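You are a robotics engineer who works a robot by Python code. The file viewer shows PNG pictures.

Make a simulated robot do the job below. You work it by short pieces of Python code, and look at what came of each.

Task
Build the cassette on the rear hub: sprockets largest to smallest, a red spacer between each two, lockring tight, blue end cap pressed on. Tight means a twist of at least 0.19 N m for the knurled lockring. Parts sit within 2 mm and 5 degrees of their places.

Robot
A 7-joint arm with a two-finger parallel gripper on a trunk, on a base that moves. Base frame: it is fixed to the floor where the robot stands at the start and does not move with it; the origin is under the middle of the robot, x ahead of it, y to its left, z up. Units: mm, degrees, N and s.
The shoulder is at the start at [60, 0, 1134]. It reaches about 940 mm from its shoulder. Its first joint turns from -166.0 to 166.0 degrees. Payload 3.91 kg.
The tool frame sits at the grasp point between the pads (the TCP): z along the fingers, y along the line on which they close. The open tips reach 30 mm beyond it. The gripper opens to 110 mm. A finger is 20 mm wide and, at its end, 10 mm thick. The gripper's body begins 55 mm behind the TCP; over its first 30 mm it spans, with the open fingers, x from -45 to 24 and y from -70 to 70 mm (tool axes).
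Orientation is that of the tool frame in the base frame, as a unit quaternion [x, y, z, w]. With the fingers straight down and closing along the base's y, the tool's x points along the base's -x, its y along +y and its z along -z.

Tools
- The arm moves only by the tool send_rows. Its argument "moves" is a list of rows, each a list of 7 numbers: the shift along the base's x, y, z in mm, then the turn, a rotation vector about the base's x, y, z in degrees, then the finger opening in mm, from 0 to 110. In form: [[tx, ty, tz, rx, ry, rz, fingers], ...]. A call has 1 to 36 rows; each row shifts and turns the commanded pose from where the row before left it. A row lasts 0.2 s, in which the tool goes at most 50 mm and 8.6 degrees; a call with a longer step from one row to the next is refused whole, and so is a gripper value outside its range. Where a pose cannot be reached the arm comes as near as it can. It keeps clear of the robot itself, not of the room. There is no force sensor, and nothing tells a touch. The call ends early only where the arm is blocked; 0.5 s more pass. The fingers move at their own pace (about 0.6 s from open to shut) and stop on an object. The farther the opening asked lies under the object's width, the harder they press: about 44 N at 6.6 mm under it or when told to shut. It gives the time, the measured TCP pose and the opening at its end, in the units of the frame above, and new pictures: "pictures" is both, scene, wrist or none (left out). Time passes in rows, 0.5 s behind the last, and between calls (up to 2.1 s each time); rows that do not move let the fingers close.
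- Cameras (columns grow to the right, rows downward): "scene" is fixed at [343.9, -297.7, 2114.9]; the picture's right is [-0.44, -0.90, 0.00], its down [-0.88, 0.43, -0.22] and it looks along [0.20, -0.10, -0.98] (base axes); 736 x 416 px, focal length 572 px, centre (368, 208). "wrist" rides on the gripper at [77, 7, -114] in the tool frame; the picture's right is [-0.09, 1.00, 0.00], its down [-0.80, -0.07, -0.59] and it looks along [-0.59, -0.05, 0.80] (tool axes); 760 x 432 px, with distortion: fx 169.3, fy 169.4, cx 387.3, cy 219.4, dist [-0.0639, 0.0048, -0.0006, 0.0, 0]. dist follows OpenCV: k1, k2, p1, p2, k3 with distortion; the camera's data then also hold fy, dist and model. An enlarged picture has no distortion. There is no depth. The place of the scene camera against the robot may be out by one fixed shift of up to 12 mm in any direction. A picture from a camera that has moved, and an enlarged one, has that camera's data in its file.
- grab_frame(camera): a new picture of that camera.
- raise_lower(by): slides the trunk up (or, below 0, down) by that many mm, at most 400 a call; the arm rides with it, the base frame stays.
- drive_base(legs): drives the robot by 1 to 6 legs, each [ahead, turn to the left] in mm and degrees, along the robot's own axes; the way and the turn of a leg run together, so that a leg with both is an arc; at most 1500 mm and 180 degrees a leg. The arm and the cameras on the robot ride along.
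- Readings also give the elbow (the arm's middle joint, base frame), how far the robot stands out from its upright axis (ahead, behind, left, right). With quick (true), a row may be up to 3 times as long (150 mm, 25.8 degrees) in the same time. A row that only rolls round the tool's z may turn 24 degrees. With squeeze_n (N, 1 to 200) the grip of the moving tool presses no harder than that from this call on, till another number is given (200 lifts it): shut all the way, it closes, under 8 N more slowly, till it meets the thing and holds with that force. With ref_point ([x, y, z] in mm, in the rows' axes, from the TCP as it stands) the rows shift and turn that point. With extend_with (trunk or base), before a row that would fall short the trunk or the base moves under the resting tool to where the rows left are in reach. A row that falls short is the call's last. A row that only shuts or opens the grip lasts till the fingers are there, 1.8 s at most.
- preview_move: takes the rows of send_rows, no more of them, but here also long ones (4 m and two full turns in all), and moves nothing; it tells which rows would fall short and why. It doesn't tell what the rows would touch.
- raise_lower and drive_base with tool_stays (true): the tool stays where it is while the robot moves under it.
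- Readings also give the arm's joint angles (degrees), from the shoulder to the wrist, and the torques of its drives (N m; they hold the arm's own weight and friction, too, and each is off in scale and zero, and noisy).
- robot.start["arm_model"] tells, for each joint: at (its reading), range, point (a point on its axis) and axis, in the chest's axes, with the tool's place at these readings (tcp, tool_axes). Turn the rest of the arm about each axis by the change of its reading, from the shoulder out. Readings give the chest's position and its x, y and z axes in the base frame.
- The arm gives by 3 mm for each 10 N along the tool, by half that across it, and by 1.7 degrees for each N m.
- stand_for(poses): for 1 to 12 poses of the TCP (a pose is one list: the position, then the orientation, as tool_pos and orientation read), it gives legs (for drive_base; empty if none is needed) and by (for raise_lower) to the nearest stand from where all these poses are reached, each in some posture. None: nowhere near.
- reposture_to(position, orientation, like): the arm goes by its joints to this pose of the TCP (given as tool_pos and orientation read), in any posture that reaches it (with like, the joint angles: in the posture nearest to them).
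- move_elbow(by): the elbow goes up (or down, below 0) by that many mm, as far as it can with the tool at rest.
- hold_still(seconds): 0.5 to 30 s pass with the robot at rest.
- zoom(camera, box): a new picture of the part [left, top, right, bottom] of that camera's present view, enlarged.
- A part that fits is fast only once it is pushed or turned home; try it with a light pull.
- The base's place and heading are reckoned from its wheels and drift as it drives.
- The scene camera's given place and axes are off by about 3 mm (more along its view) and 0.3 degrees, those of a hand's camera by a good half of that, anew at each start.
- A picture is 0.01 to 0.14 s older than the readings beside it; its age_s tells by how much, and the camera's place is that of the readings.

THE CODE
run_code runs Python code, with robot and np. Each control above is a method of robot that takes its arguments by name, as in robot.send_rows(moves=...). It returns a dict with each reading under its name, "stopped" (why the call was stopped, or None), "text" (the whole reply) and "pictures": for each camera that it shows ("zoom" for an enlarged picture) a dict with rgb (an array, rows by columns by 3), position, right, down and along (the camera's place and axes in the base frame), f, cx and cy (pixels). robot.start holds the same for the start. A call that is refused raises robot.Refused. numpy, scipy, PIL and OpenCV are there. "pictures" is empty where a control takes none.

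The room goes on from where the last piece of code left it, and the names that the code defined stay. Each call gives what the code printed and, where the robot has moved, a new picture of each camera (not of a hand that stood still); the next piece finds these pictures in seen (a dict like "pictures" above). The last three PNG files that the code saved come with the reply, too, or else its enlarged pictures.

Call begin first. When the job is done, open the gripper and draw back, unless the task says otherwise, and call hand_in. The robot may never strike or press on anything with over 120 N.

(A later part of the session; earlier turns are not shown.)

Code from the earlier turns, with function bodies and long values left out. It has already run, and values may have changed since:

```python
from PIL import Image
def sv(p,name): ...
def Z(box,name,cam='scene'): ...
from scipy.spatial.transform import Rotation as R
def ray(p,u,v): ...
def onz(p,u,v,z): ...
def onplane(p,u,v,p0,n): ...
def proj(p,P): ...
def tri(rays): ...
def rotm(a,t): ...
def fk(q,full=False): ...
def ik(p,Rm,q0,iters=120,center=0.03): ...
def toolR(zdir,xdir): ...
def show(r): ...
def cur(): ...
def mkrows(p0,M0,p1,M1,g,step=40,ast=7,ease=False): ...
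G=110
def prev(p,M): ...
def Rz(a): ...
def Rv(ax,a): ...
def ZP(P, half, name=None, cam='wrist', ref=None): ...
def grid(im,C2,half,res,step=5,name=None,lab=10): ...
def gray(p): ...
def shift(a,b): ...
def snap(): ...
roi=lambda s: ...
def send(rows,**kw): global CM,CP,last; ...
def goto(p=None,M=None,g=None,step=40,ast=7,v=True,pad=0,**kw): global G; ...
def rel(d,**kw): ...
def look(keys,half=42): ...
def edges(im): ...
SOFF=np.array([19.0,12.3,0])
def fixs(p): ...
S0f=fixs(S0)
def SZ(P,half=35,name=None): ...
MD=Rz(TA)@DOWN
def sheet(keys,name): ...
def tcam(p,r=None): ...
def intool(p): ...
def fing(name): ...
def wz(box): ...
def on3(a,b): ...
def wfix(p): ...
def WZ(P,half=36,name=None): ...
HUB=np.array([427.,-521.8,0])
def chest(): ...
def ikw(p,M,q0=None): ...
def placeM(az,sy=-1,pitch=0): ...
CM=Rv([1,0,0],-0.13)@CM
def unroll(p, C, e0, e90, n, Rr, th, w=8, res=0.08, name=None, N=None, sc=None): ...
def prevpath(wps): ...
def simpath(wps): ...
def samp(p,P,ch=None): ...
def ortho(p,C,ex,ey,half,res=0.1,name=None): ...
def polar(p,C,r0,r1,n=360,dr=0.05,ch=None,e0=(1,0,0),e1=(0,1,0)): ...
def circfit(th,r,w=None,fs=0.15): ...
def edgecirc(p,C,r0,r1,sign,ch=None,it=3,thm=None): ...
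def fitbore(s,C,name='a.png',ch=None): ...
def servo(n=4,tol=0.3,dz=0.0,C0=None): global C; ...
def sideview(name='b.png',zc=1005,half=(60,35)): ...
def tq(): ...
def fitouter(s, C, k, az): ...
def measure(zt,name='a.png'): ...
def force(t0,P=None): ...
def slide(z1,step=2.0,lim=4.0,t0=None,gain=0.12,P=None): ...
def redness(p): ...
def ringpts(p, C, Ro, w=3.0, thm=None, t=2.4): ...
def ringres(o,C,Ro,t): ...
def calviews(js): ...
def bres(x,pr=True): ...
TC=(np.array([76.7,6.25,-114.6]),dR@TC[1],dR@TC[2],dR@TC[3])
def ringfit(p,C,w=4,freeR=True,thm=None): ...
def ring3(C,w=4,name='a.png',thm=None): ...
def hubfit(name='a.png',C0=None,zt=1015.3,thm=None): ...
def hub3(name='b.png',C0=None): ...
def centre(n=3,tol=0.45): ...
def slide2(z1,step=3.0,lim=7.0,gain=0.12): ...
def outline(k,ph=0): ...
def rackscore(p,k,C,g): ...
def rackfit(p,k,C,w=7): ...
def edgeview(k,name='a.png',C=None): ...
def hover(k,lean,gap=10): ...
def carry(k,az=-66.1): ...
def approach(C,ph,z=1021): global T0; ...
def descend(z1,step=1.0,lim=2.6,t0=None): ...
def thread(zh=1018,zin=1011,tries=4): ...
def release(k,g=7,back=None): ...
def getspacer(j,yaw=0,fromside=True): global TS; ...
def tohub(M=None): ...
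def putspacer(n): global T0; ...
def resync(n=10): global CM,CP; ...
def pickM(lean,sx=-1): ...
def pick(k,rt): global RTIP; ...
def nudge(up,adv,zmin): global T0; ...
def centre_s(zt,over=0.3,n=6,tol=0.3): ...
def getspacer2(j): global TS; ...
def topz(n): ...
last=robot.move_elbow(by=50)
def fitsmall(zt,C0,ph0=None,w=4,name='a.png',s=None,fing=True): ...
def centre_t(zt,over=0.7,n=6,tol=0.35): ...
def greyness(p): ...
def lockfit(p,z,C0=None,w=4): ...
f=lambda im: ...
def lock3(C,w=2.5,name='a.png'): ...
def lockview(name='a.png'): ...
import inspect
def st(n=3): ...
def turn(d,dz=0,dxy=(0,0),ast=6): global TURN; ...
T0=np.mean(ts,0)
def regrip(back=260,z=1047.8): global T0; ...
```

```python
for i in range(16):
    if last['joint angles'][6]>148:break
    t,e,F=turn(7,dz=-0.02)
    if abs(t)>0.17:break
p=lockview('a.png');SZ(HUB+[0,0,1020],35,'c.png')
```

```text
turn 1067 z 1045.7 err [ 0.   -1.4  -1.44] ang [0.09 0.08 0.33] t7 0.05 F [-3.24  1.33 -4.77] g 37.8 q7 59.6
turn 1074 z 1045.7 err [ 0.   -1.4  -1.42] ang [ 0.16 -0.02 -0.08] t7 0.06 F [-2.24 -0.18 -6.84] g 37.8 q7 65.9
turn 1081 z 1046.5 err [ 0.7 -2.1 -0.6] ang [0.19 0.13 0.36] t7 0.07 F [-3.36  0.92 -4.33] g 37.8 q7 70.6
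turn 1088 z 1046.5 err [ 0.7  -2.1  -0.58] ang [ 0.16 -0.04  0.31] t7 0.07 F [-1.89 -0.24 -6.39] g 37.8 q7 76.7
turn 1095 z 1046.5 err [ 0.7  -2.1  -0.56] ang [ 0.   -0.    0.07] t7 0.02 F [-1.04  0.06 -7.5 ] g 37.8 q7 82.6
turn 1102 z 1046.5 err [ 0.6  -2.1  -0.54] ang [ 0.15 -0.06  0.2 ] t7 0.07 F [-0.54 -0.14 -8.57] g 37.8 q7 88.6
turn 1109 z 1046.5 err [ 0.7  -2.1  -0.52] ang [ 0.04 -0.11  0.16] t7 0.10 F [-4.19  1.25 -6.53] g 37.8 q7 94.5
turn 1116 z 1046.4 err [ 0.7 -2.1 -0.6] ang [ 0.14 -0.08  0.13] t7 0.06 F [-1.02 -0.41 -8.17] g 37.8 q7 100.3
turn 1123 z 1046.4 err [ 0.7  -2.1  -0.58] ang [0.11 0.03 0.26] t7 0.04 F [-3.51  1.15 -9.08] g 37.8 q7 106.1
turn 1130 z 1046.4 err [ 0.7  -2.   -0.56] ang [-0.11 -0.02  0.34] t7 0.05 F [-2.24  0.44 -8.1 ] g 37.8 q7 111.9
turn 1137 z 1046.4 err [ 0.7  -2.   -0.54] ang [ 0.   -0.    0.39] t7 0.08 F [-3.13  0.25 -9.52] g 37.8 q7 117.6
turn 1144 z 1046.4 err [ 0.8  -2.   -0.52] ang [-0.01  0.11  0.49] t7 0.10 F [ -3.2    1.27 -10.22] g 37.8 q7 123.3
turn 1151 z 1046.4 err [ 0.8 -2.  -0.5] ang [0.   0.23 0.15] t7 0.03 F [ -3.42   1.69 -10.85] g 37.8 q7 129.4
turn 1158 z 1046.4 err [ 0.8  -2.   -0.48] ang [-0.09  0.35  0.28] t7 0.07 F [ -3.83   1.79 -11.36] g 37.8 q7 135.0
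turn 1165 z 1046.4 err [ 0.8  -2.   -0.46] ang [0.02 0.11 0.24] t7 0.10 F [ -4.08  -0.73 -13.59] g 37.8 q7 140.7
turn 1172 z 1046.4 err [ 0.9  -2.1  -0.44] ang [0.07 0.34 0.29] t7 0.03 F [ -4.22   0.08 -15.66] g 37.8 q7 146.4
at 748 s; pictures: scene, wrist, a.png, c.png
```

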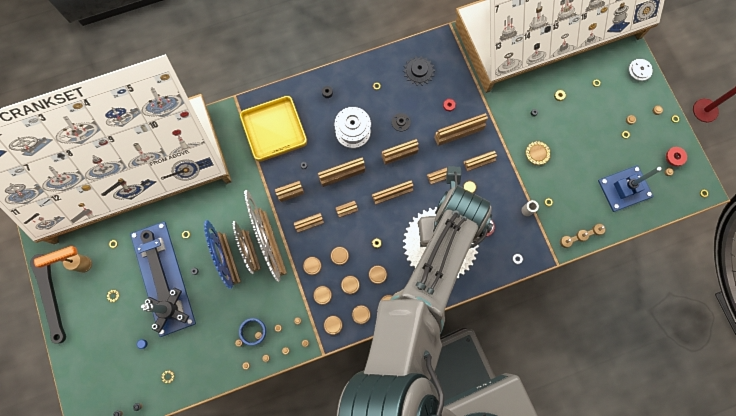

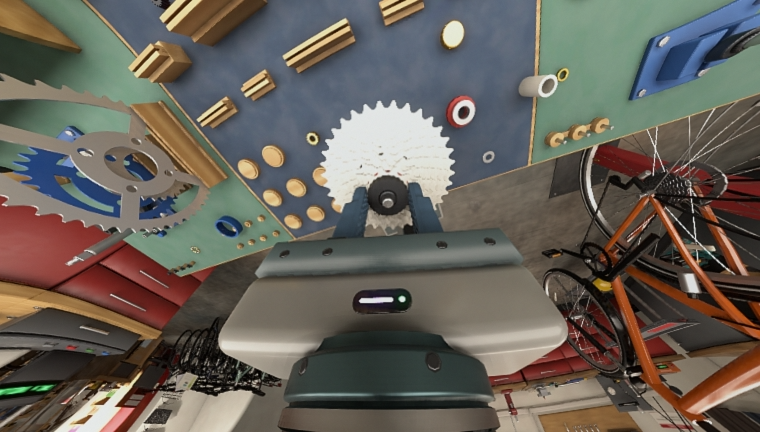

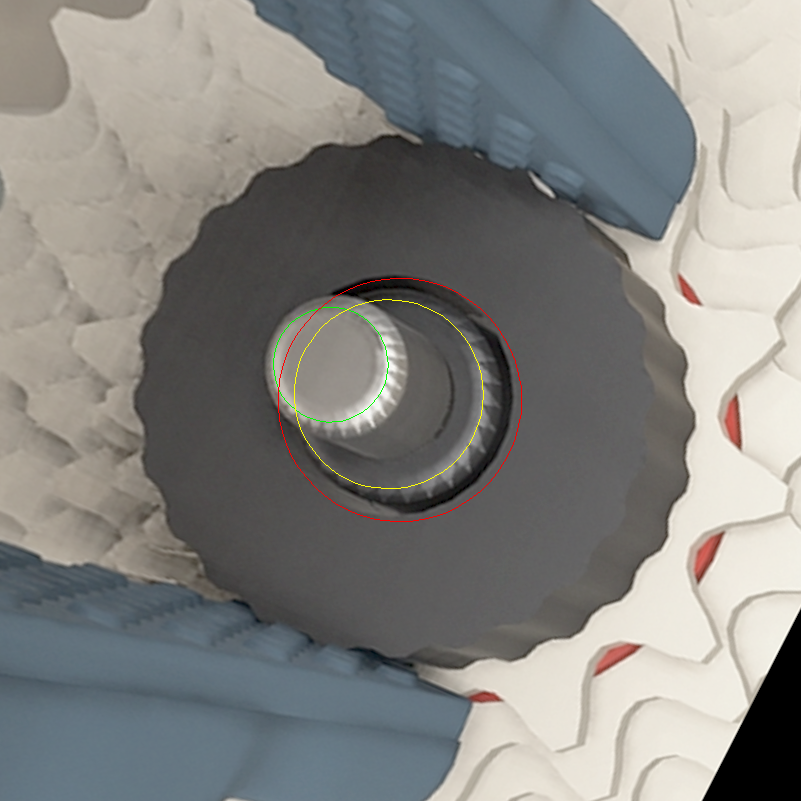

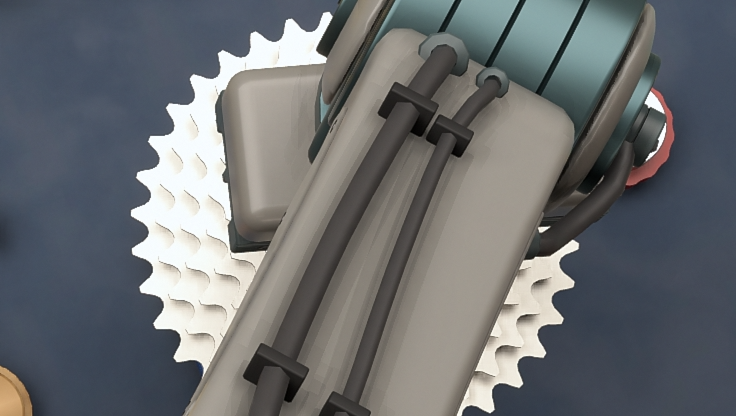

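```python
regrip(290,1047.4)
p=lockview('b.png')
for i in range(22):
    if last['joint angles'][6]>152:break
    t,e,F=turn(7)
    if abs(t)>0.17:break
p=lockview('a.png');SZ(HUB+[0,0,1020],35,'c.png')
```

```text
at [ 426.2 -521.4 1047.9] err [-1.  -1.4  0.5] ang [-0.   -0.16 -0.05] g 55.8 q [8.5, 16.7, -6.3, 121.2, 2.7, 42.1, -107.3] t 756.0
at [ 426.5 -521.9 1048.2] err [-0.7 -1.9  0.8] ang [-0.   -0.16  0.03] g 37.1 q [8.5, 16.8, -6.3, 121.2, 2.7, 42.1, -107.3] t 759.5
p [ 426.5 -521.9 1048.2] err [-0.7 -1.9  0.8] ang [-0.   -0.16  0.03] dT [-0.05  0.08  0.04 -0.02 -0.01  0.05 -0.01] F [ 0.2  -0.07 -0.17] g 37.1 q7 -107.3
turn 1179 z 1048.2 err [-0.8 -1.9  0.8] ang [-0.09 -0.07  0.06] t7 0.05 F [-0.08 -0.49  0.26] g 37.1 q7 -101.0
turn 1186 z 1048.2 err [-0.8 -1.9  0.8] ang [-0.23  0.11  0.2 ] t7 0.06 F [-0.17 -0.76  0.02] g 37.1 q7 -95.6
turn 1193 z 1048.2 err [-0.9 -1.9  0.8] ang [-0.   0.   0.3] t7 0.05 F [-0.22 -0.68  0.13] g 37.1 q7 -89.2
turn 1200 z 1048.1 err [-0.9 -1.9  0.7] ang [-0.16  0.04  0.05] t7 0.09 F [0.01 0.13 0.47] g 37.1 q7 -82.5
turn 1207 z 1048.1 err [-0.9 -1.9  0.7] ang [-0.05  0.1   0.28] t7 0.08 F [-2.75 -0.14  2.91] g 37.1 q7 -76.2
turn 1214 z 1048.1 err [-1.  -1.8  0.7] ang [-0.04  0.11  0.31] t7 0.07 F [-1.38 -0.65  2.86] g 37.1 q7 -69.7
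turn 1221 z 1048.1 err [-1.1 -1.8  0.7] ang [-0.08  0.22  0.2 ] t7 0.04 F [-0.44 -0.26  1.05] g 37.1 q7 -63.0
turn 1228 z 1048.1 err [-1.1 -1.7  0.7] ang [-0.03  0.11  0.1 ] t7 0.08 F [-0.02 -0.79 -0.28] g 37.1 q7 -56.6
turn 1235 z 1048.0 err [-1.1 -1.7  0.6] ang [-0.16  0.2   0.26] t7 0.08 F [-2.06  0.81  0.1 ] g 37.1 q7 -50.3
turn 1242 z 1048.0 err [-1.1 -1.7  0.6] ang [-0.05  0.34  0.25] t7 0.08 F [-2.1   0.74  0.6 ] g 37.1 q7 -43.7
turn 1249 z 1048.0 err [-1.1 -1.6  0.6] ang [-0.03  0.34  0.21] t7 0.06 F [-2.24  0.79  0.1 ] g 37.1 q7 -37.4
turn 1256 z 1048.0 err [-1.1 -1.6  0.6] ang [-0.01  0.34 -0.03] t7 0.06 F [-2.88  2.19  1.17] g 37.1 q7 -30.6
turn 1263 z 1048.0 err [-1.2 -1.5  0.6] ang [-0.11  0.23 -0.02] t7 -0.01 F [-2.11  0.27  0.04] g 37.1 q7 -24.2
turn 1270 z 1048.0 err [-1.1 -1.5  0.6] ang [-0.08  0.35 -0.03] t7 0.03 F [-2.12  0.79 -0.68] g 37.1 q7 -18.0
turn 1277 z 1047.9 err [-1.1 -1.5  0.5] ang [0.07 0.45 0.05] t7 0.07 F [-2.58  1.42  0.05] g 37.1 q7 -11.7
turn 1284 z 1047.9 err [-1.1 -1.4  0.5] ang [-0.02  0.47  0.17] t7 0.02 F [-3.    0.44  0.09] g 37.1 q7 -5.5
turn 1291 z 1047.9 err [-1.1 -1.4  0.5] ang [0.09 0.33 0.34] t7 0.04 F [-2.12  0.77 -0.61] g 37.1 q7 0.7
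turn 1298 z 1047.2 err [-0.3 -2.  -0.2] ang [0.11 0.32 0.23] t7 -0.02 F [-1.84  0.15  1.37] g 37.1 q7 6.1
turn 1305 z 1047.2 err [-0.3 -2.  -0.2] ang [0.19 0.17 0.12] t7 0.10 F [-2.74  0.94 -0.59] g 37.1 q7 12.4
turn 1312 z 1047.2 err [-0.3 -2.  -0.2] ang [ 0.25  0.26 -0.01] t7 0.05 F [-2.06  1.24 -1.49] g 37.1 q7 18.6
turn 1319 z 1047.1 err [-0.2 -1.9 -0.3] ang [0.17 0.3  0.12] t7 0.10 F [-3.9   1.48 -0.04] g 37.1 q7 24.7
turn 1326 z 1047.1 err [-0.2 -1.9 -0.3] ang [0.22 0.13 0.29] t7 0.05 F [-3.49  0.73 -0.71] g 37.1 q7 30.8
at 777 s; pictures: scene, wrist, b.png, a.png, c.png
```

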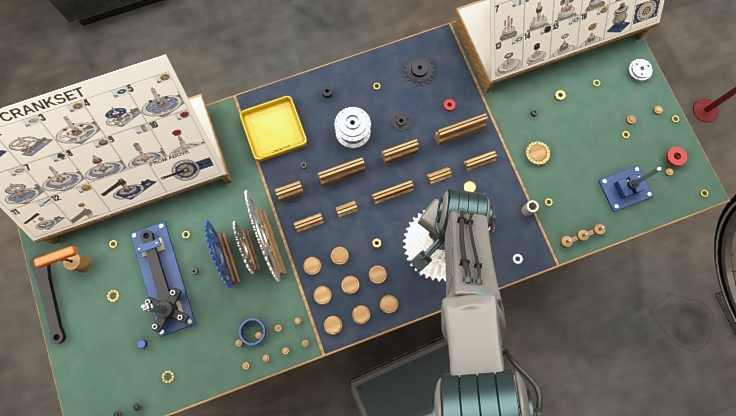

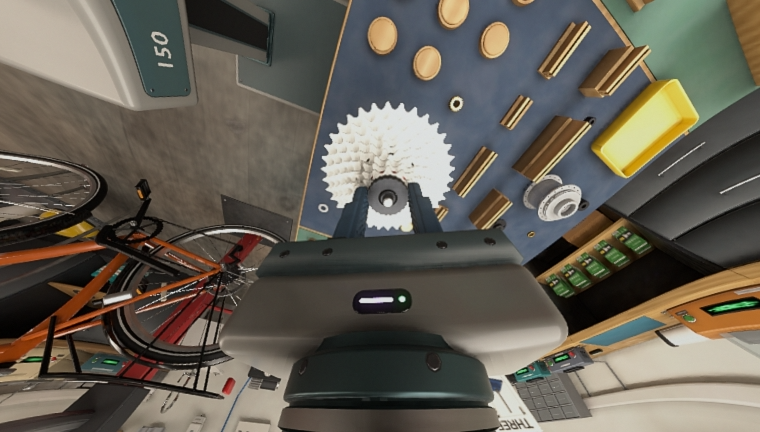

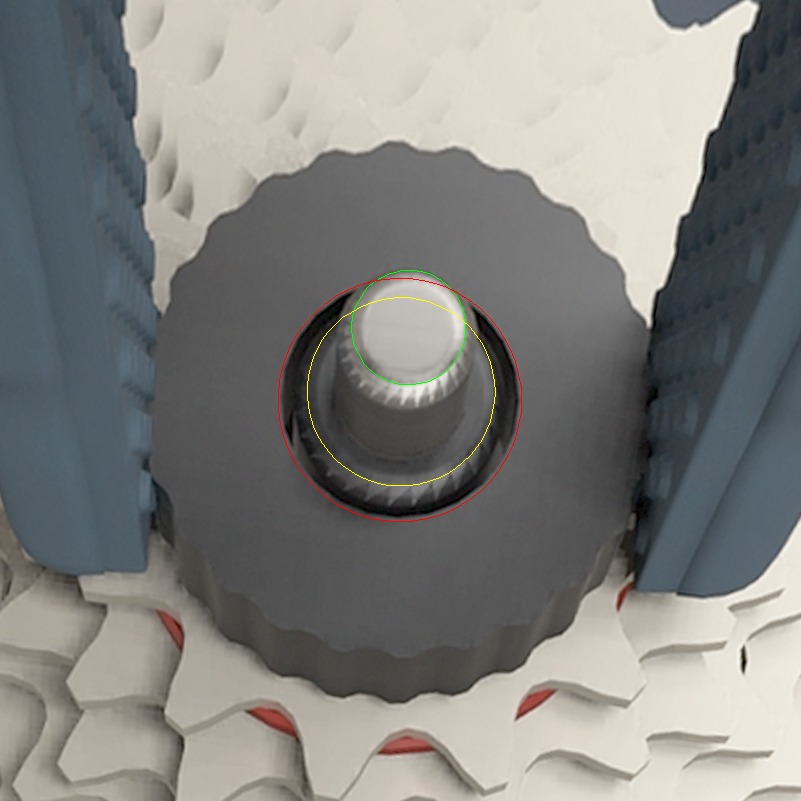

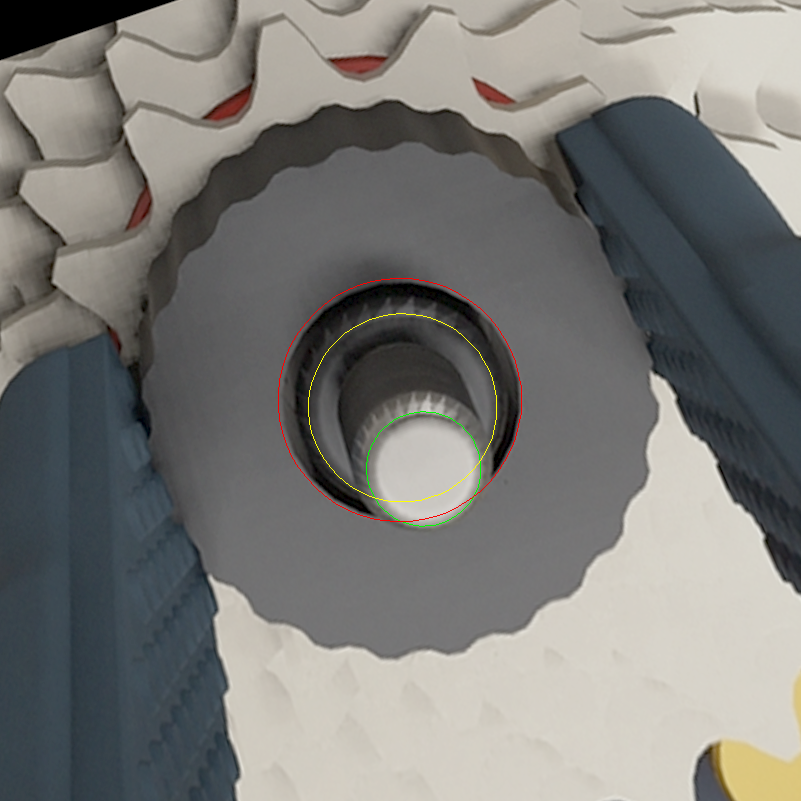

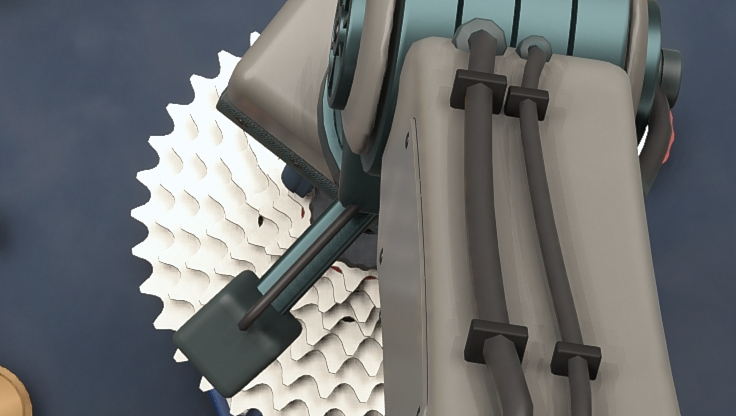

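```python
for i in range(24):
    if last['joint angles'][6]>148:break
    t,e,F=turn(6,dz=-0.015)
    if abs(t)>0.17:break
p=lockview('a.png');SZ(HUB+[0,0,1020],35,'c.png')
```

```text
turn 1332 z 1047.1 err [-0.2  -1.9  -0.28] ang [ 0.39  0.14 -0.29] t7 0.04 F [-3.07  1.16 -0.01] g 37.1 q7 36.4
turn 1338 z 1047.1 err [-0.1  -1.9  -0.27] ang [0.38 0.28 0.23] t7 -0.05 F [-1.57  2.66 -0.7 ] g 37.1 q7 41.1
turn 1344 z 1047.1 err [-0.1  -1.8  -0.25] ang [ 0.15  0.17 -0.27] t7 0.03 F [-1.9   1.28 -1.63] g 37.1 q7 47.1
turn 1350 z 1047.1 err [-0.1  -1.8  -0.24] ang [ 0.32  0.16 -0.02] t7 0.03 F [-1.56  2.02 -1.8 ] g 37.1 q7 51.8
turn 1356 z 1047.1 err [-0.1  -1.8  -0.22] ang [ 0.32 -0.02 -0.02] t7 0.09 F [-0.91  3.48 -1.76] g 37.1 q7 57.1
turn 1362 z 1047.0 err [ 0.   -1.9  -0.31] ang [ 0.32 -0.03  0.21] t7 0.07 F [-1.68  2.78 -1.28] g 37.1 q7 62.0
turn 1368 z 1047.0 err [ 0.1  -1.8  -0.29] ang [ 0.16 -0.03 -0.09] t7 0.04 F [-5.02  2.74 -1.02] g 37.1 q7 67.5
turn 1374 z 1047.0 err [ 0.1  -1.8  -0.28] ang [ 0.41 -0.01  0.06] t7 0.09 F [-2.52  2.37 -1.88] g 37.1 q7 72.4
turn 1380 z 1047.0 err [ 0.1  -1.8  -0.26] ang [0.1  0.06 0.14] t7 0.08 F [-1.44  3.43 -3.02] g 37.1 q7 76.7
turn 1386 z 1047.0 err [ 0.1  -1.8  -0.25] ang [0.26 0.   0.15] t7 0.07 F [ 0.91  2.49 -1.84] g 37.1 q7 81.6
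turn 1392 z 1047.0 err [ 0.1  -1.8  -0.23] ang [ 0.15 -0.06  0.2 ] t7 0.05 F [ 0.69  2.11 -4.45] g 37.1 q7 86.5
turn 1398 z 1047.0 err [ 0.2  -1.9  -0.22] ang [ 0.19 -0.17  0.03] t7 0.01 F [ 0.61  2.38 -2.59] g 37.1 q7 91.6
turn 1404 z 1046.9 err [ 0.2 -1.9 -0.3] ang [ 0.29 -0.15  0.3 ] t7 0.10 F [ 0.39  2.81 -2.71] g 37.1 q7 96.3
turn 1410 z 1046.9 err [ 0.2  -1.9  -0.29] ang [ 0.28 -0.16 -0.15] t7 0.05 F [ 1.41  3.06 -3.15] g 37.1 q7 101.5
turn 1416 z 1047.2 err [-0.2  -0.6   0.03] ang [ 0.14 -0.09  0.2 ] t7 0.15 F [ 0.36  2.42 -2.11] g 37.1 q7 106.3
turn 1422 z 1047.2 err [-0.2  -0.6   0.04] ang [ 0.02 -0.11  0.36] t7 0.18 F [ 0.01 -0.07 -3.41] g 37.1 q7 111.2
at 788 s; pictures: scene, wrist, a.png, c.png
```

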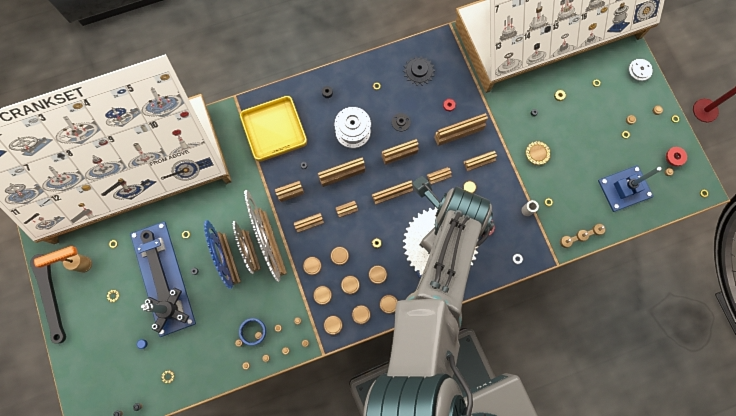

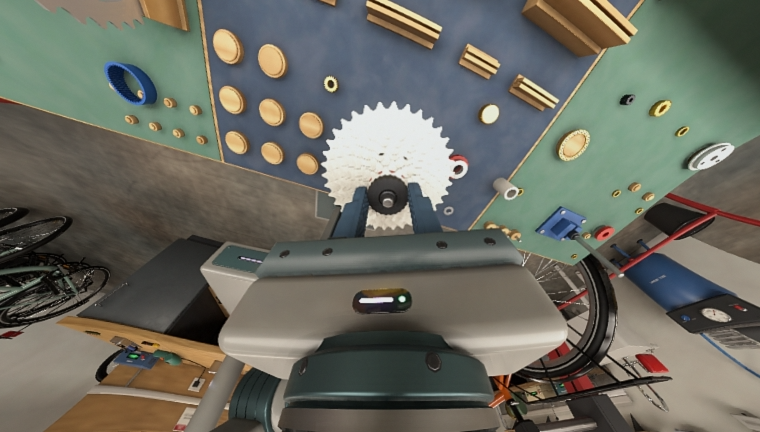

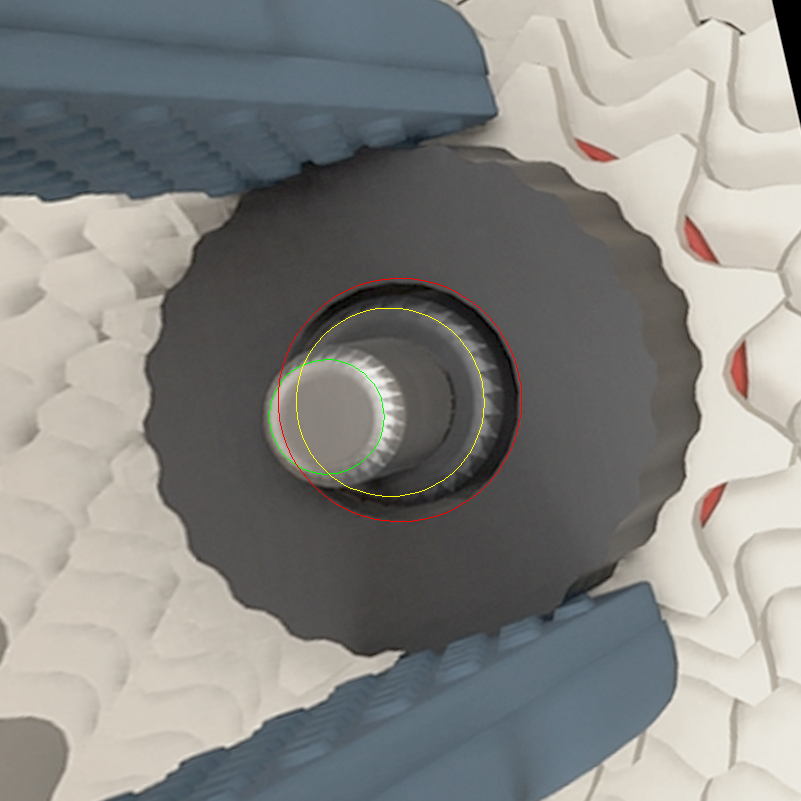

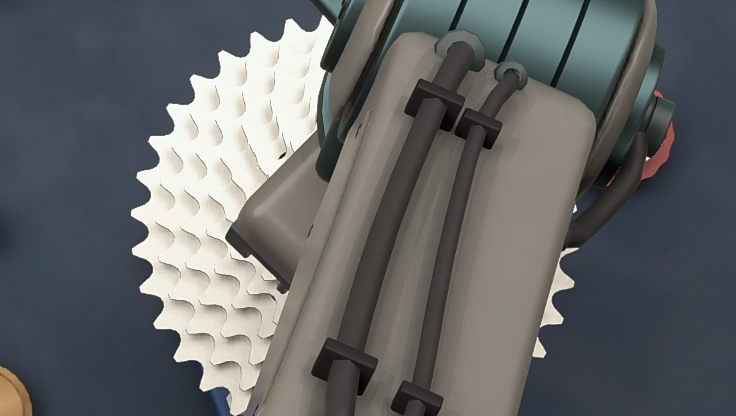

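```python
for i in range(13):
    if last['joint angles'][6]>155:break
    t,e,F=turn(3)
    if abs(t)>0.5:break
st(4)
p=lockview('a.png');SZ(HUB+[0,0,1020],35,'c.png')
```

```text
turn 1425 z 1047.2 err [-0.2  -0.6   0.04] ang [ 0.03 -0.23  0.12] t7 0.26 F [-0.44 -0.07 -3.66] g 37.1 q7 113.8
turn 1428 z 1047.2 err [-0.2  -0.6   0.04] ang [ 0.14 -0.22  0.59] t7 0.27 F [-0.91 -1.15 -2.61] g 37.1 q7 116.0
turn 1431 z 1047.2 err [-0.2  -0.6   0.04] ang [ 0.02 -0.23  0.7 ] t7 0.32 F [-0.86 -1.44 -3.82] g 37.1 q7 118.4
turn 1434 z 1047.2 err [-0.2  -0.7   0.04] ang [ 0.01 -0.23  0.61] t7 0.34 F [-1.24 -0.74 -3.37] g 37.1 q7 120.9
turn 1437 z 1047.2 err [-0.   -0.8   0.04] ang [ 0.01 -0.23  0.51] t7 0.28 F [-0.07 -0.81 -4.86] g 37.4 q7 123.6
turn 1440 z 1047.2 err [ 0.2  -0.8   0.04] ang [-0.   -0.23  0.76] t7 0.34 F [-0.21 -1.03 -5.14] g 37.4 q7 125.7
turn 1443 z 1047.2 err [ 0.2  -0.8   0.04] ang [-0.01 -0.23  0.55] t7 0.34 F [-1.58 -0.81 -3.68] g 37.4 q7 128.3
turn 1446 z 1047.1 err [ 0.1  -0.9  -0.06] ang [-0.01 -0.23  0.8 ] t7 0.41 F [-0.29  0.99 -3.96] g 37.4 q7 130.5
turn 1449 z 1047.1 err [-0.6  -0.9  -0.06] ang [ 0.11 -0.01  0.92] t7 0.50 F [-1.42  1.53 -6.23] g 37.4 q7 132.7
turn 1452 z 1046.9 err [ 1.5  -1.4  -0.26] ang [ 0.23 -0.02  0.82] t7 0.60 F [-2.24  0.75 -6.96] g 37.6 q7 135.4
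p [ 428.7 -521.4 1046.9] err [ 1.5  -1.4  -0.26] ang [ 0.23 -0.02  0.82] dT [ 0.62  0.88 -5.44  0.41  0.45 -0.32  0.52] F [-2.02  0.68 -5.62] g 37.5 q7 135.4
at 795 s; pictures: scene, wrist, a.png, c.png
```

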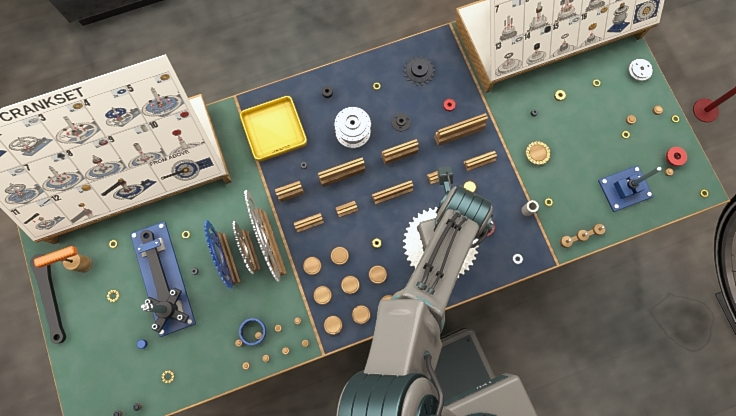

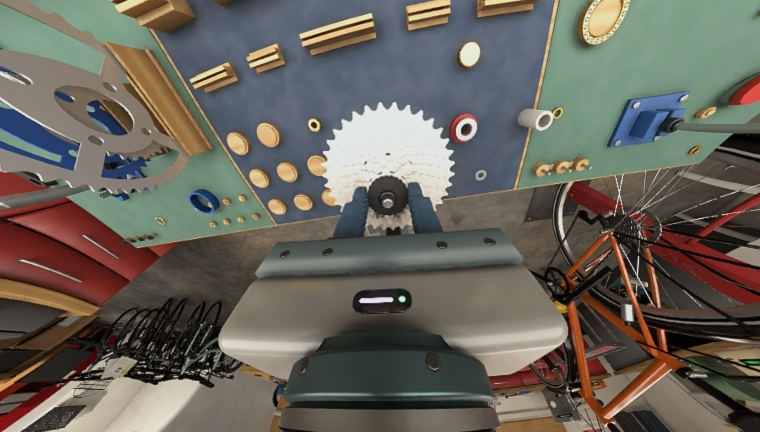

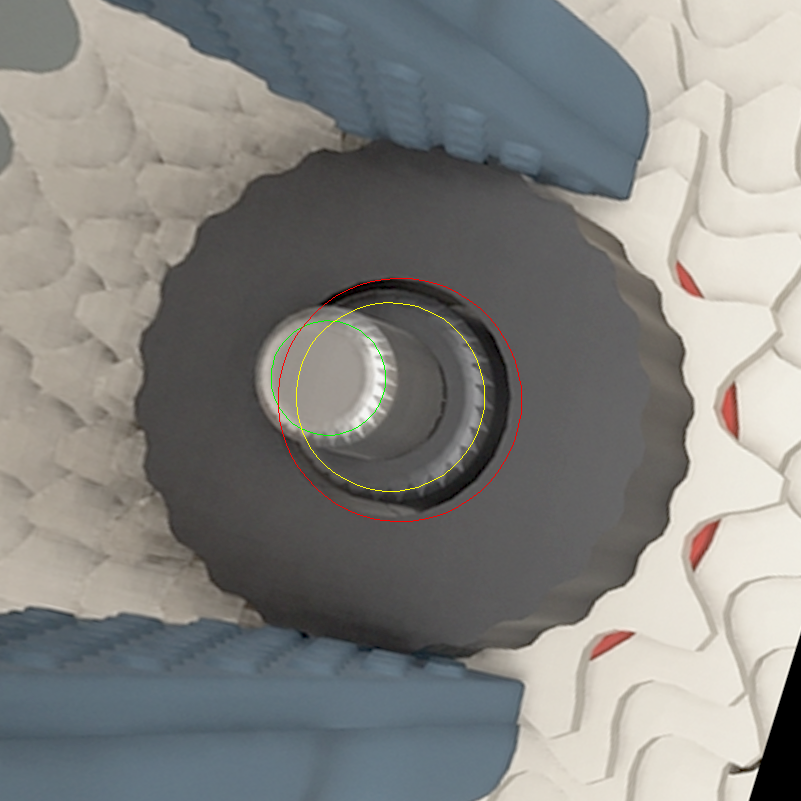

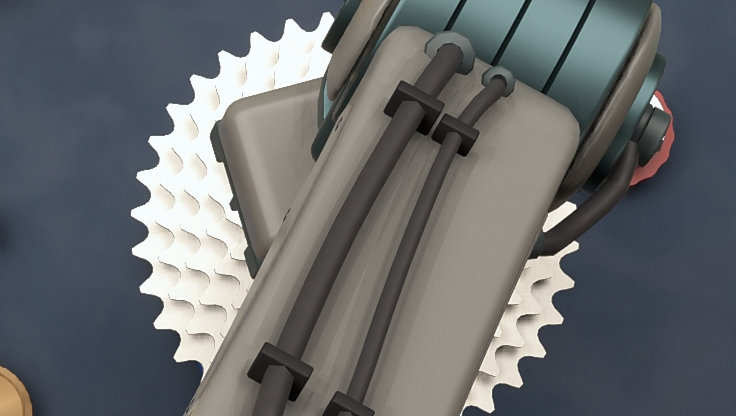

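```python
goto(g=58,pad=3)
print(tq())
rel([0,0,40])
n=12
send([[0,0,0,0,0,15,G]]*n)
goto(pad=1)
print(np.degrees(np.arctan2(-CM[1,0],-CM[0,0])))
C1,t0=lock3(np.array([HUB[0],HUB[1],1024.3]),name='a.png');print(C1)
print(last['text'])
```

```text
at [ 428.7 -521.4 1046.9] err [ 1.5  -1.4  -0.26] ang [ 0.23 -0.02 -0.22] g 57.6 q [-40.9, 35.2, -69.8, 121.0, 42.4, 53.9, 136.3] t 796.0
[  0.25 -11.98  -4.69  -5.81  -0.04  -0.08   0.01]
at [ 427.6 -522.5 1087.4] err [ 0.4  -2.5   0.24] ang [ 0.22 -0.14 -0.22] g 57.6 q [-45.2, 31.9, -75.4, 118.7, 37.2, 58.5, 139.9] t 796.7
at [ 427.9 -521.7 1087.3] err [ 0.7  -1.7   0.14] ang [-0.1   0.13 -0.1 ] g 57.6 q [-15.4, 15.1, -33.5, 118.5, 10.6, 49.4, -14.8] t 800.1
-12.30000000000661
lock r 8.92 19.44 tool(size) [-1.33  0.34 67.08] tool(z) [ 0.48  0.47 62.86]
[ 426.83 -519.44 1024.3 ]
time: 800.1
tool_pos: [427.9, -521.7, 1087.3]
orientation: [0.108, 0.994, -0.001, -0.001]
grip_width: 57.6
joint angles: [-15.4, 15.1, -33.5, 118.5, 10.6, 49.4, -14.8]
joint torques: [0.34, -11.58, -1.03, -6.75, -0.04, -0.03, 0.03]
elbow: [169.1, -394.0, 1489.7]
joints allow a turn about the tool's z of: [240.0, -170.0]
trunk travel left (down, up): [-579.0, 31.0]
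robot x, y, heading: [-21.3, -400.5, -3.1]
stands out: [515.0, 255.0, 258.0, 258.0]
chest position: [-21.6, -398.4, 1134.2]
chest axes: [[0.9985, -0.0547, 0.0], [0.0547, 0.9985, -0.0001], [0.0, 0.0001, 1.0]]
at 800 s; pictures: scene, wrist, a.png
```

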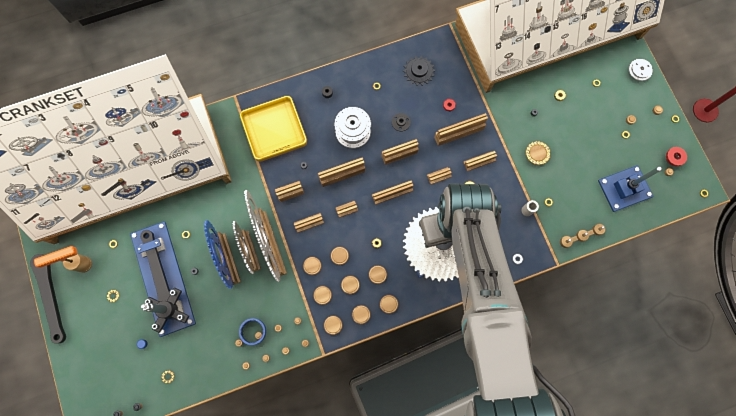

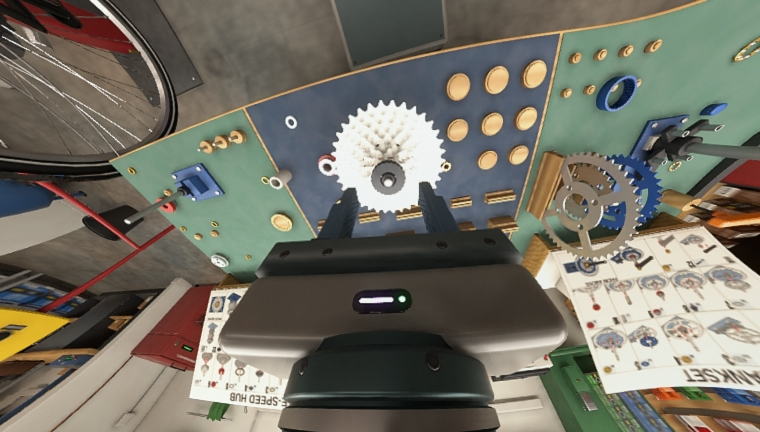

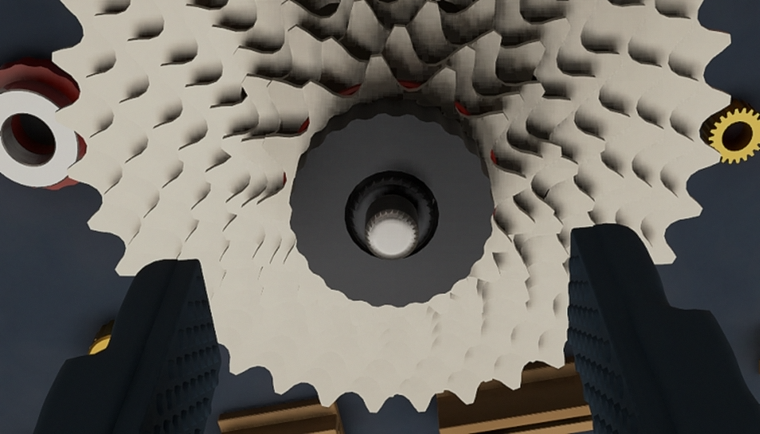

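```python
def tile(boxes,name,cols=2):
    ims=[robot.zoom(camera='scene',box=[float(x) for x in b])['pictures']['zoom']['rgb'] for b in boxes]
    h=min(i.shape[0] for i in ims);w=min(i.shape[1] for i in ims)
    ims=[i[:h,:w] for i in ims]
    rows=[np.hstack(ims[i:i+cols]) for i in range(0,len(ims),cols)]
    Image.fromarray(np.vstack(rows)).save(name)
tile([[20,208,204,312],[160,180,344,284],[60,312,244,416],[200,280,384,384]],'a.png')
tile([[240,60,424,164],[380,30,564,134],[270,150,454,254],[420,150,604,254]],'b.png')
tile([[0,50,184,154],[70,50,254,154],[0,140,184,244],[70,120,254,224]],'c.png')
```

```text
at 800 s; pictures: a.png, b.png, c.png
```

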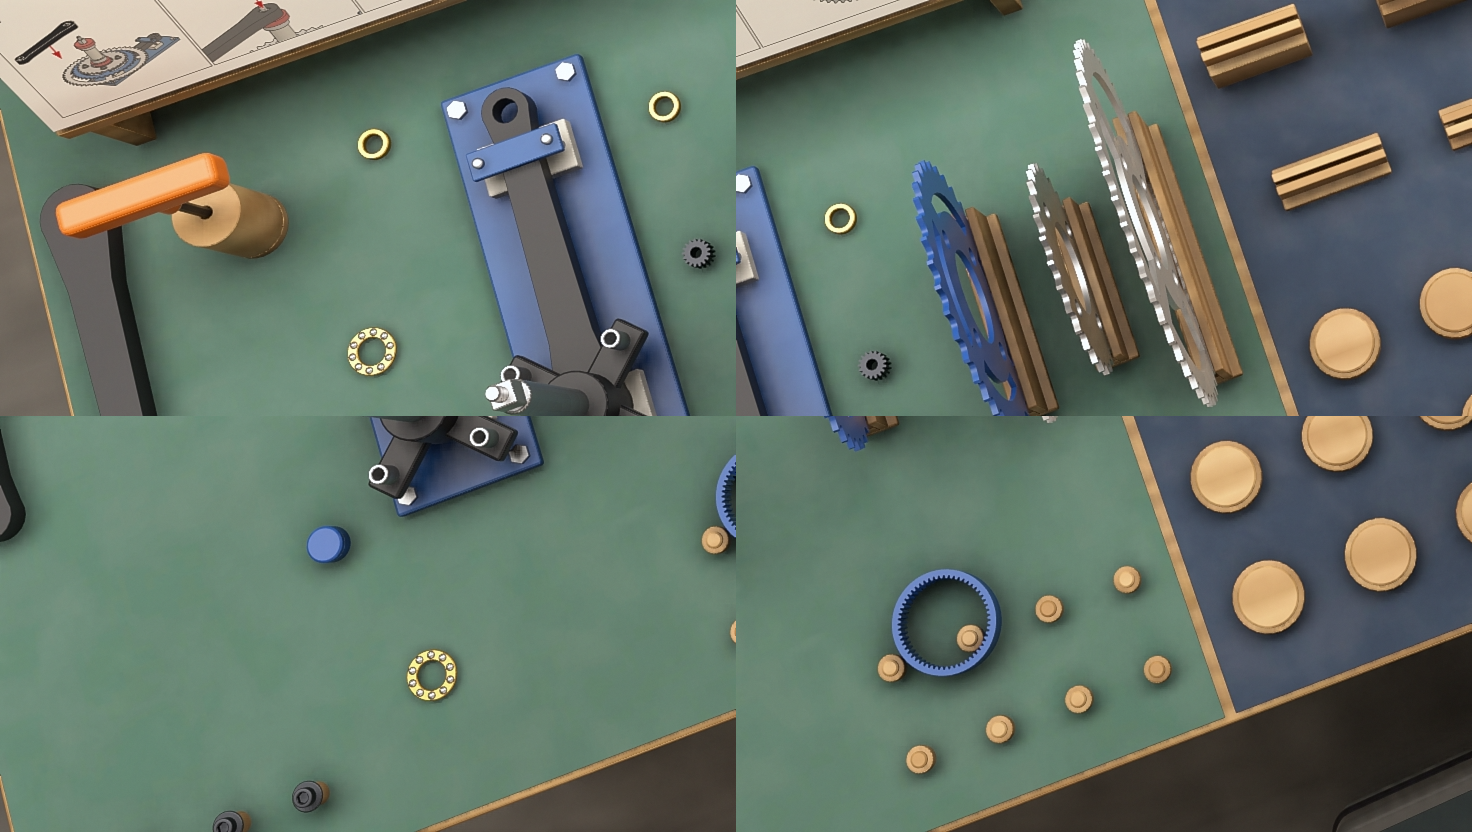

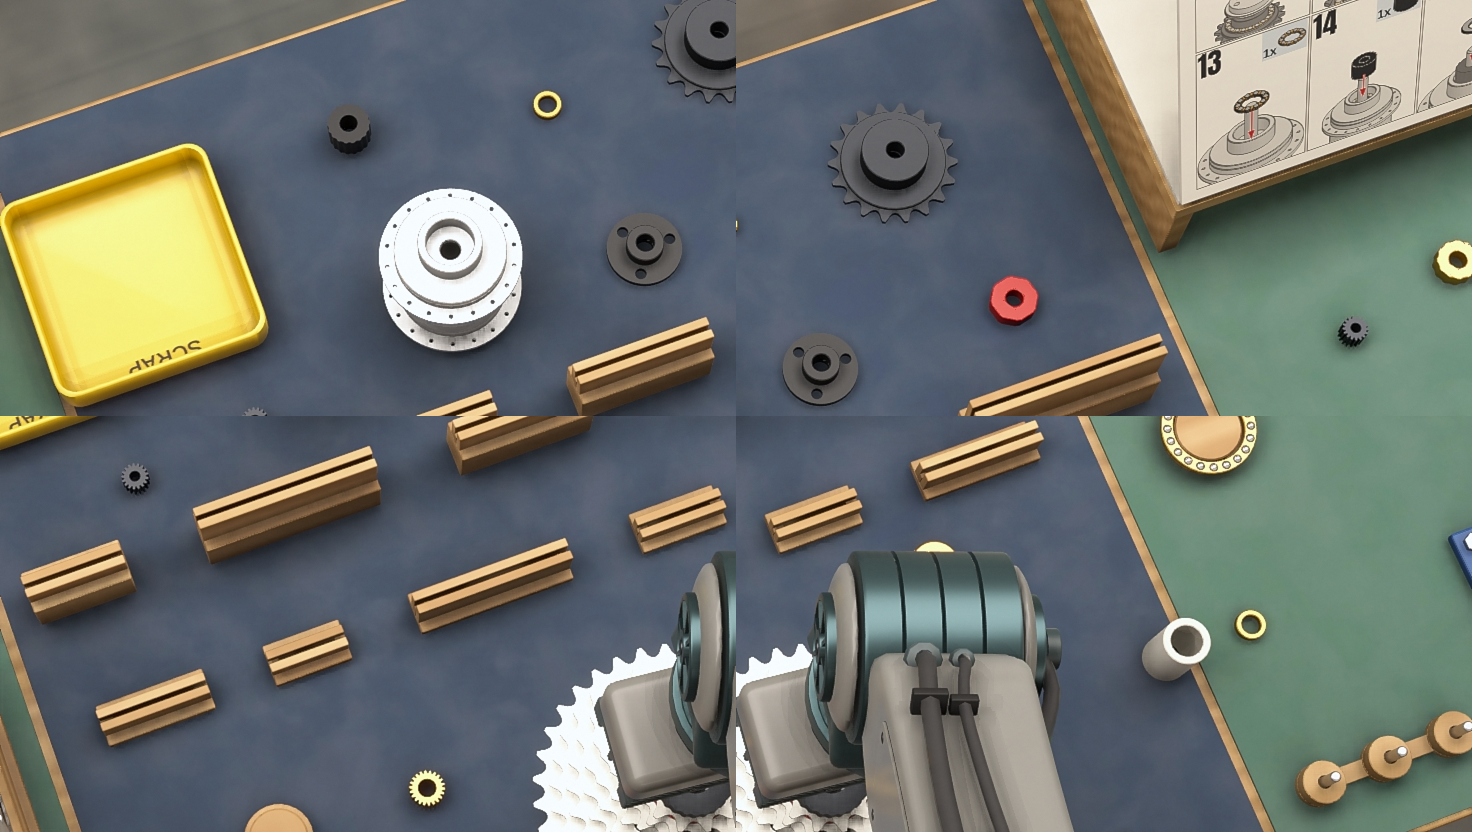

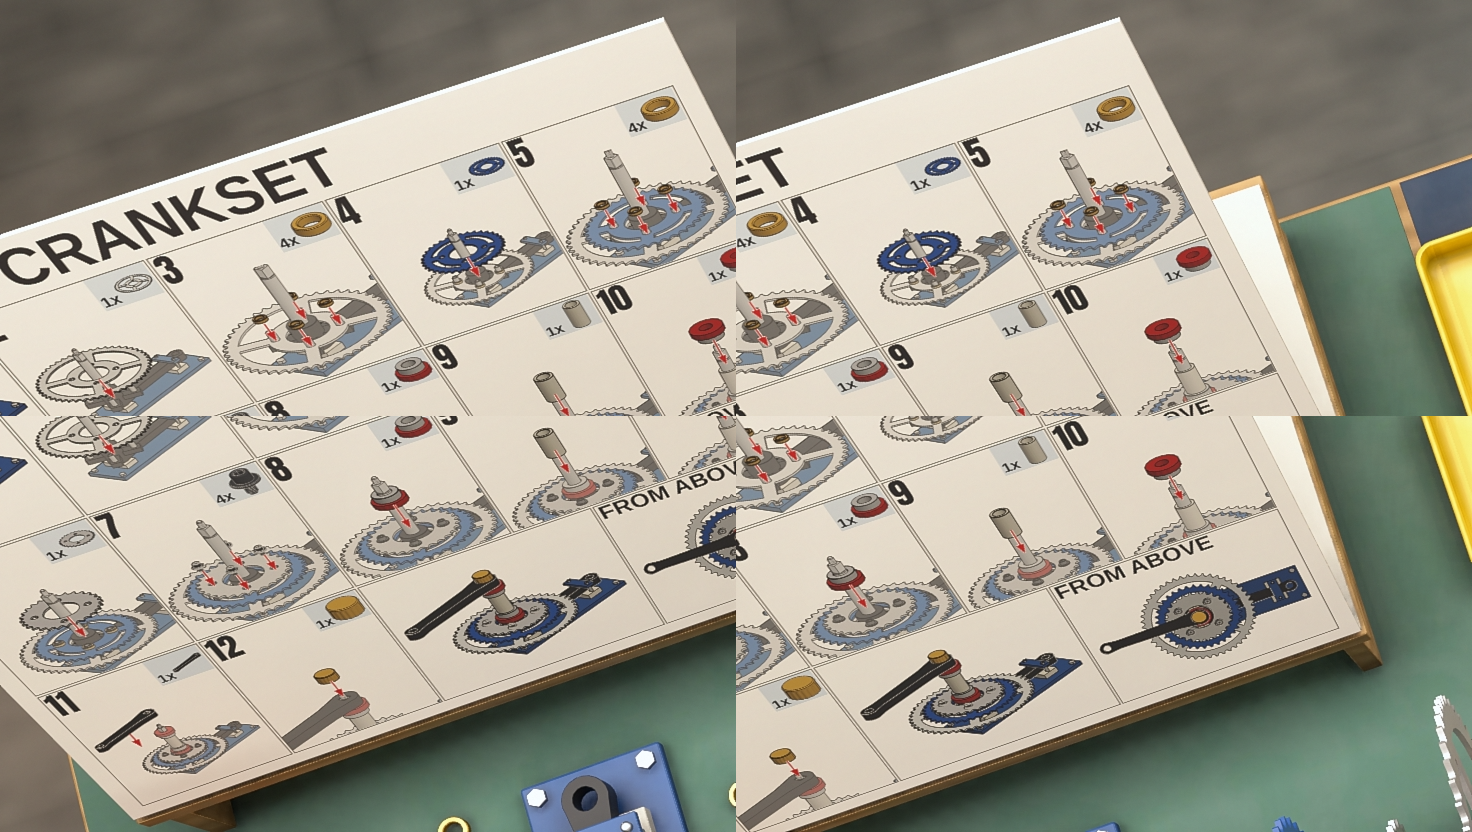

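```python
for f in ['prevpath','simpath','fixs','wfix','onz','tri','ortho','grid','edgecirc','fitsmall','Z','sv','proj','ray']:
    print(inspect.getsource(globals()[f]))
print(SOFF,TC)
p=SZ([530,129,860],30,'a.png')
print(onz(S0f,(141,343),862))
for yaw in (-20,0,20,45):
  for z in (880,):
    M=Rz(yaw)@MD;q=R.from_matrix(M).as_quat()
    print(yaw,robot.stand_for(poses=[[530,129,z]+list(q),[530,129,1050]+list(q),[427,-521,1060]+list(q)])['text'])
```

```text
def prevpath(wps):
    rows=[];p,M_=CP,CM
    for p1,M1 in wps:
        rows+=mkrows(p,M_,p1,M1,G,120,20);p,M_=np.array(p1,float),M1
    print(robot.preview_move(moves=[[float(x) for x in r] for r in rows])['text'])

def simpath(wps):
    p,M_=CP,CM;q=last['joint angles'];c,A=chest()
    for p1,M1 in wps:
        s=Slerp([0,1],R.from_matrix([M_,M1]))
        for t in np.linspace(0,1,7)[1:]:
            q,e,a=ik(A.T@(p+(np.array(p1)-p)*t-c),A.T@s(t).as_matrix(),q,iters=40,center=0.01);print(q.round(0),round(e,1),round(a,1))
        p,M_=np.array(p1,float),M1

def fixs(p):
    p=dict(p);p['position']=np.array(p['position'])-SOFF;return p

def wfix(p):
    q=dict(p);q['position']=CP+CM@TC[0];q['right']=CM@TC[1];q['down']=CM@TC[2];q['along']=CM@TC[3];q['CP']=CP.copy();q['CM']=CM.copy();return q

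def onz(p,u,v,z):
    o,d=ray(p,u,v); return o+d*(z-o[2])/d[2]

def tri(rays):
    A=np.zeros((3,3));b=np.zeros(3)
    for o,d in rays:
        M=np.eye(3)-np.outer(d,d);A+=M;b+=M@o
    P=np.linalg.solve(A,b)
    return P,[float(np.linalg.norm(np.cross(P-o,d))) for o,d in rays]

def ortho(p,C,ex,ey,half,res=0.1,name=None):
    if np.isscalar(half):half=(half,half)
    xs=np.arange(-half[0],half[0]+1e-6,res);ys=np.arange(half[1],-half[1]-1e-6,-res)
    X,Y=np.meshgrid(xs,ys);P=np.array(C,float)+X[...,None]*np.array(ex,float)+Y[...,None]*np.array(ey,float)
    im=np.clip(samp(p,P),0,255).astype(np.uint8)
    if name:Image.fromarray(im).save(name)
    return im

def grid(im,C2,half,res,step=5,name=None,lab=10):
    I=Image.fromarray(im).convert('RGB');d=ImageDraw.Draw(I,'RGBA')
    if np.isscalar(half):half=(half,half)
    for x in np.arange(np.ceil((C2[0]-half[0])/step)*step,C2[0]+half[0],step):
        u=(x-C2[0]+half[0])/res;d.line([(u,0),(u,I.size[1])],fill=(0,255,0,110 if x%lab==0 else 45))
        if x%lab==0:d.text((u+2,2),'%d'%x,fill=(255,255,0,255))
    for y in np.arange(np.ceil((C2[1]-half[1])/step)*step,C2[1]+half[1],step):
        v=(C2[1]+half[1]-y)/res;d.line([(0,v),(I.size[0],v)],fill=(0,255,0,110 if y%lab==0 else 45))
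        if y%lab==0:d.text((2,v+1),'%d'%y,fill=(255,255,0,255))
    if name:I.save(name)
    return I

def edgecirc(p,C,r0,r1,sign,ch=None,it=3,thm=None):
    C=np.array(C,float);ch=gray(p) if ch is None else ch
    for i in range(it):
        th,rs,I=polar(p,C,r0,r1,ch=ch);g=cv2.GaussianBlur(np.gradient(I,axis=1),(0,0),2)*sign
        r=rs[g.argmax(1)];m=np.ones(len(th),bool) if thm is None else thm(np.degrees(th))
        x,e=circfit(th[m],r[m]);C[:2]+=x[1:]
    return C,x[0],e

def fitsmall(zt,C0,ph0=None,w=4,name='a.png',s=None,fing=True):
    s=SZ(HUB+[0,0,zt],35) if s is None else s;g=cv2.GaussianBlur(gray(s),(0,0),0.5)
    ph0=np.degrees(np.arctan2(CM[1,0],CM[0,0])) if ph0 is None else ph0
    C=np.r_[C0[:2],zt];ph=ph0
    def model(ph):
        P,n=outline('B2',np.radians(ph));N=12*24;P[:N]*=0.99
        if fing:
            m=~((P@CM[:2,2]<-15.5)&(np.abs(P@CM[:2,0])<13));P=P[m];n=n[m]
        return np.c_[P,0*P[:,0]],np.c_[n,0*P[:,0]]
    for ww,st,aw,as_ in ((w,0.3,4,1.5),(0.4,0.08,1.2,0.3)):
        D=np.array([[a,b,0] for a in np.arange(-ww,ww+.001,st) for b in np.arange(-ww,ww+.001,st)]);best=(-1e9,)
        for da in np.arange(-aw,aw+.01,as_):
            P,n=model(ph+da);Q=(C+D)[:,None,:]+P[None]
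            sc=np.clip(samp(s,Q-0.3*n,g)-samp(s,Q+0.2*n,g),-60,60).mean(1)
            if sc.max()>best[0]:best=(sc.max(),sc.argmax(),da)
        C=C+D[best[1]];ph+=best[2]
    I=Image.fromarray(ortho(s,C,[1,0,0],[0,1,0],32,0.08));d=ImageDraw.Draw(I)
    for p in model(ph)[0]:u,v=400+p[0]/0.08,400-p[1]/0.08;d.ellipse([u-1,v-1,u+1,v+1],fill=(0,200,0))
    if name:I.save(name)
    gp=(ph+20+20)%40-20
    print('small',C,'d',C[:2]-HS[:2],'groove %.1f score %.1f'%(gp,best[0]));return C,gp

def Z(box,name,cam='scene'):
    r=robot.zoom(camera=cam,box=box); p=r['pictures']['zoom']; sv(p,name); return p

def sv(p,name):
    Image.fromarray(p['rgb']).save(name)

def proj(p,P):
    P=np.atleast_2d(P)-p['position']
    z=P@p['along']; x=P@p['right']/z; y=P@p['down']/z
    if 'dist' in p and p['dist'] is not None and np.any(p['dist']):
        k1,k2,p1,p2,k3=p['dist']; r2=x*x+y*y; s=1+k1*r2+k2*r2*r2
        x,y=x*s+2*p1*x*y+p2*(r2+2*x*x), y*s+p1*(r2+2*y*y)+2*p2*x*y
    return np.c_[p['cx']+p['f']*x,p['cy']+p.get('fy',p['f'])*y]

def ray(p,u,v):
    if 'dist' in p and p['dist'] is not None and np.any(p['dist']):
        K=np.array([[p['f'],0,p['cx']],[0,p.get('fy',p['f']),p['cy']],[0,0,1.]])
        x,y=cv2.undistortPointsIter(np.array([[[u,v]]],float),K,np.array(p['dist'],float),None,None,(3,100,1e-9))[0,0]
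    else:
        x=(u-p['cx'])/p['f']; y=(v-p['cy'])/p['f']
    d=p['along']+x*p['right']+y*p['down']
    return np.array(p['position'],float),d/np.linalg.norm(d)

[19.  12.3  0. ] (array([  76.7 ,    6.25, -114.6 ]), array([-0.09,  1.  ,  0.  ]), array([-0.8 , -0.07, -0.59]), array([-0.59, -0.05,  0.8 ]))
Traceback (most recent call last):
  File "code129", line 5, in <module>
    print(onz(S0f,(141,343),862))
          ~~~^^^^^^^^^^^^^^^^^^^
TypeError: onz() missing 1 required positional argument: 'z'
at 800 s; pictures: a.png
```

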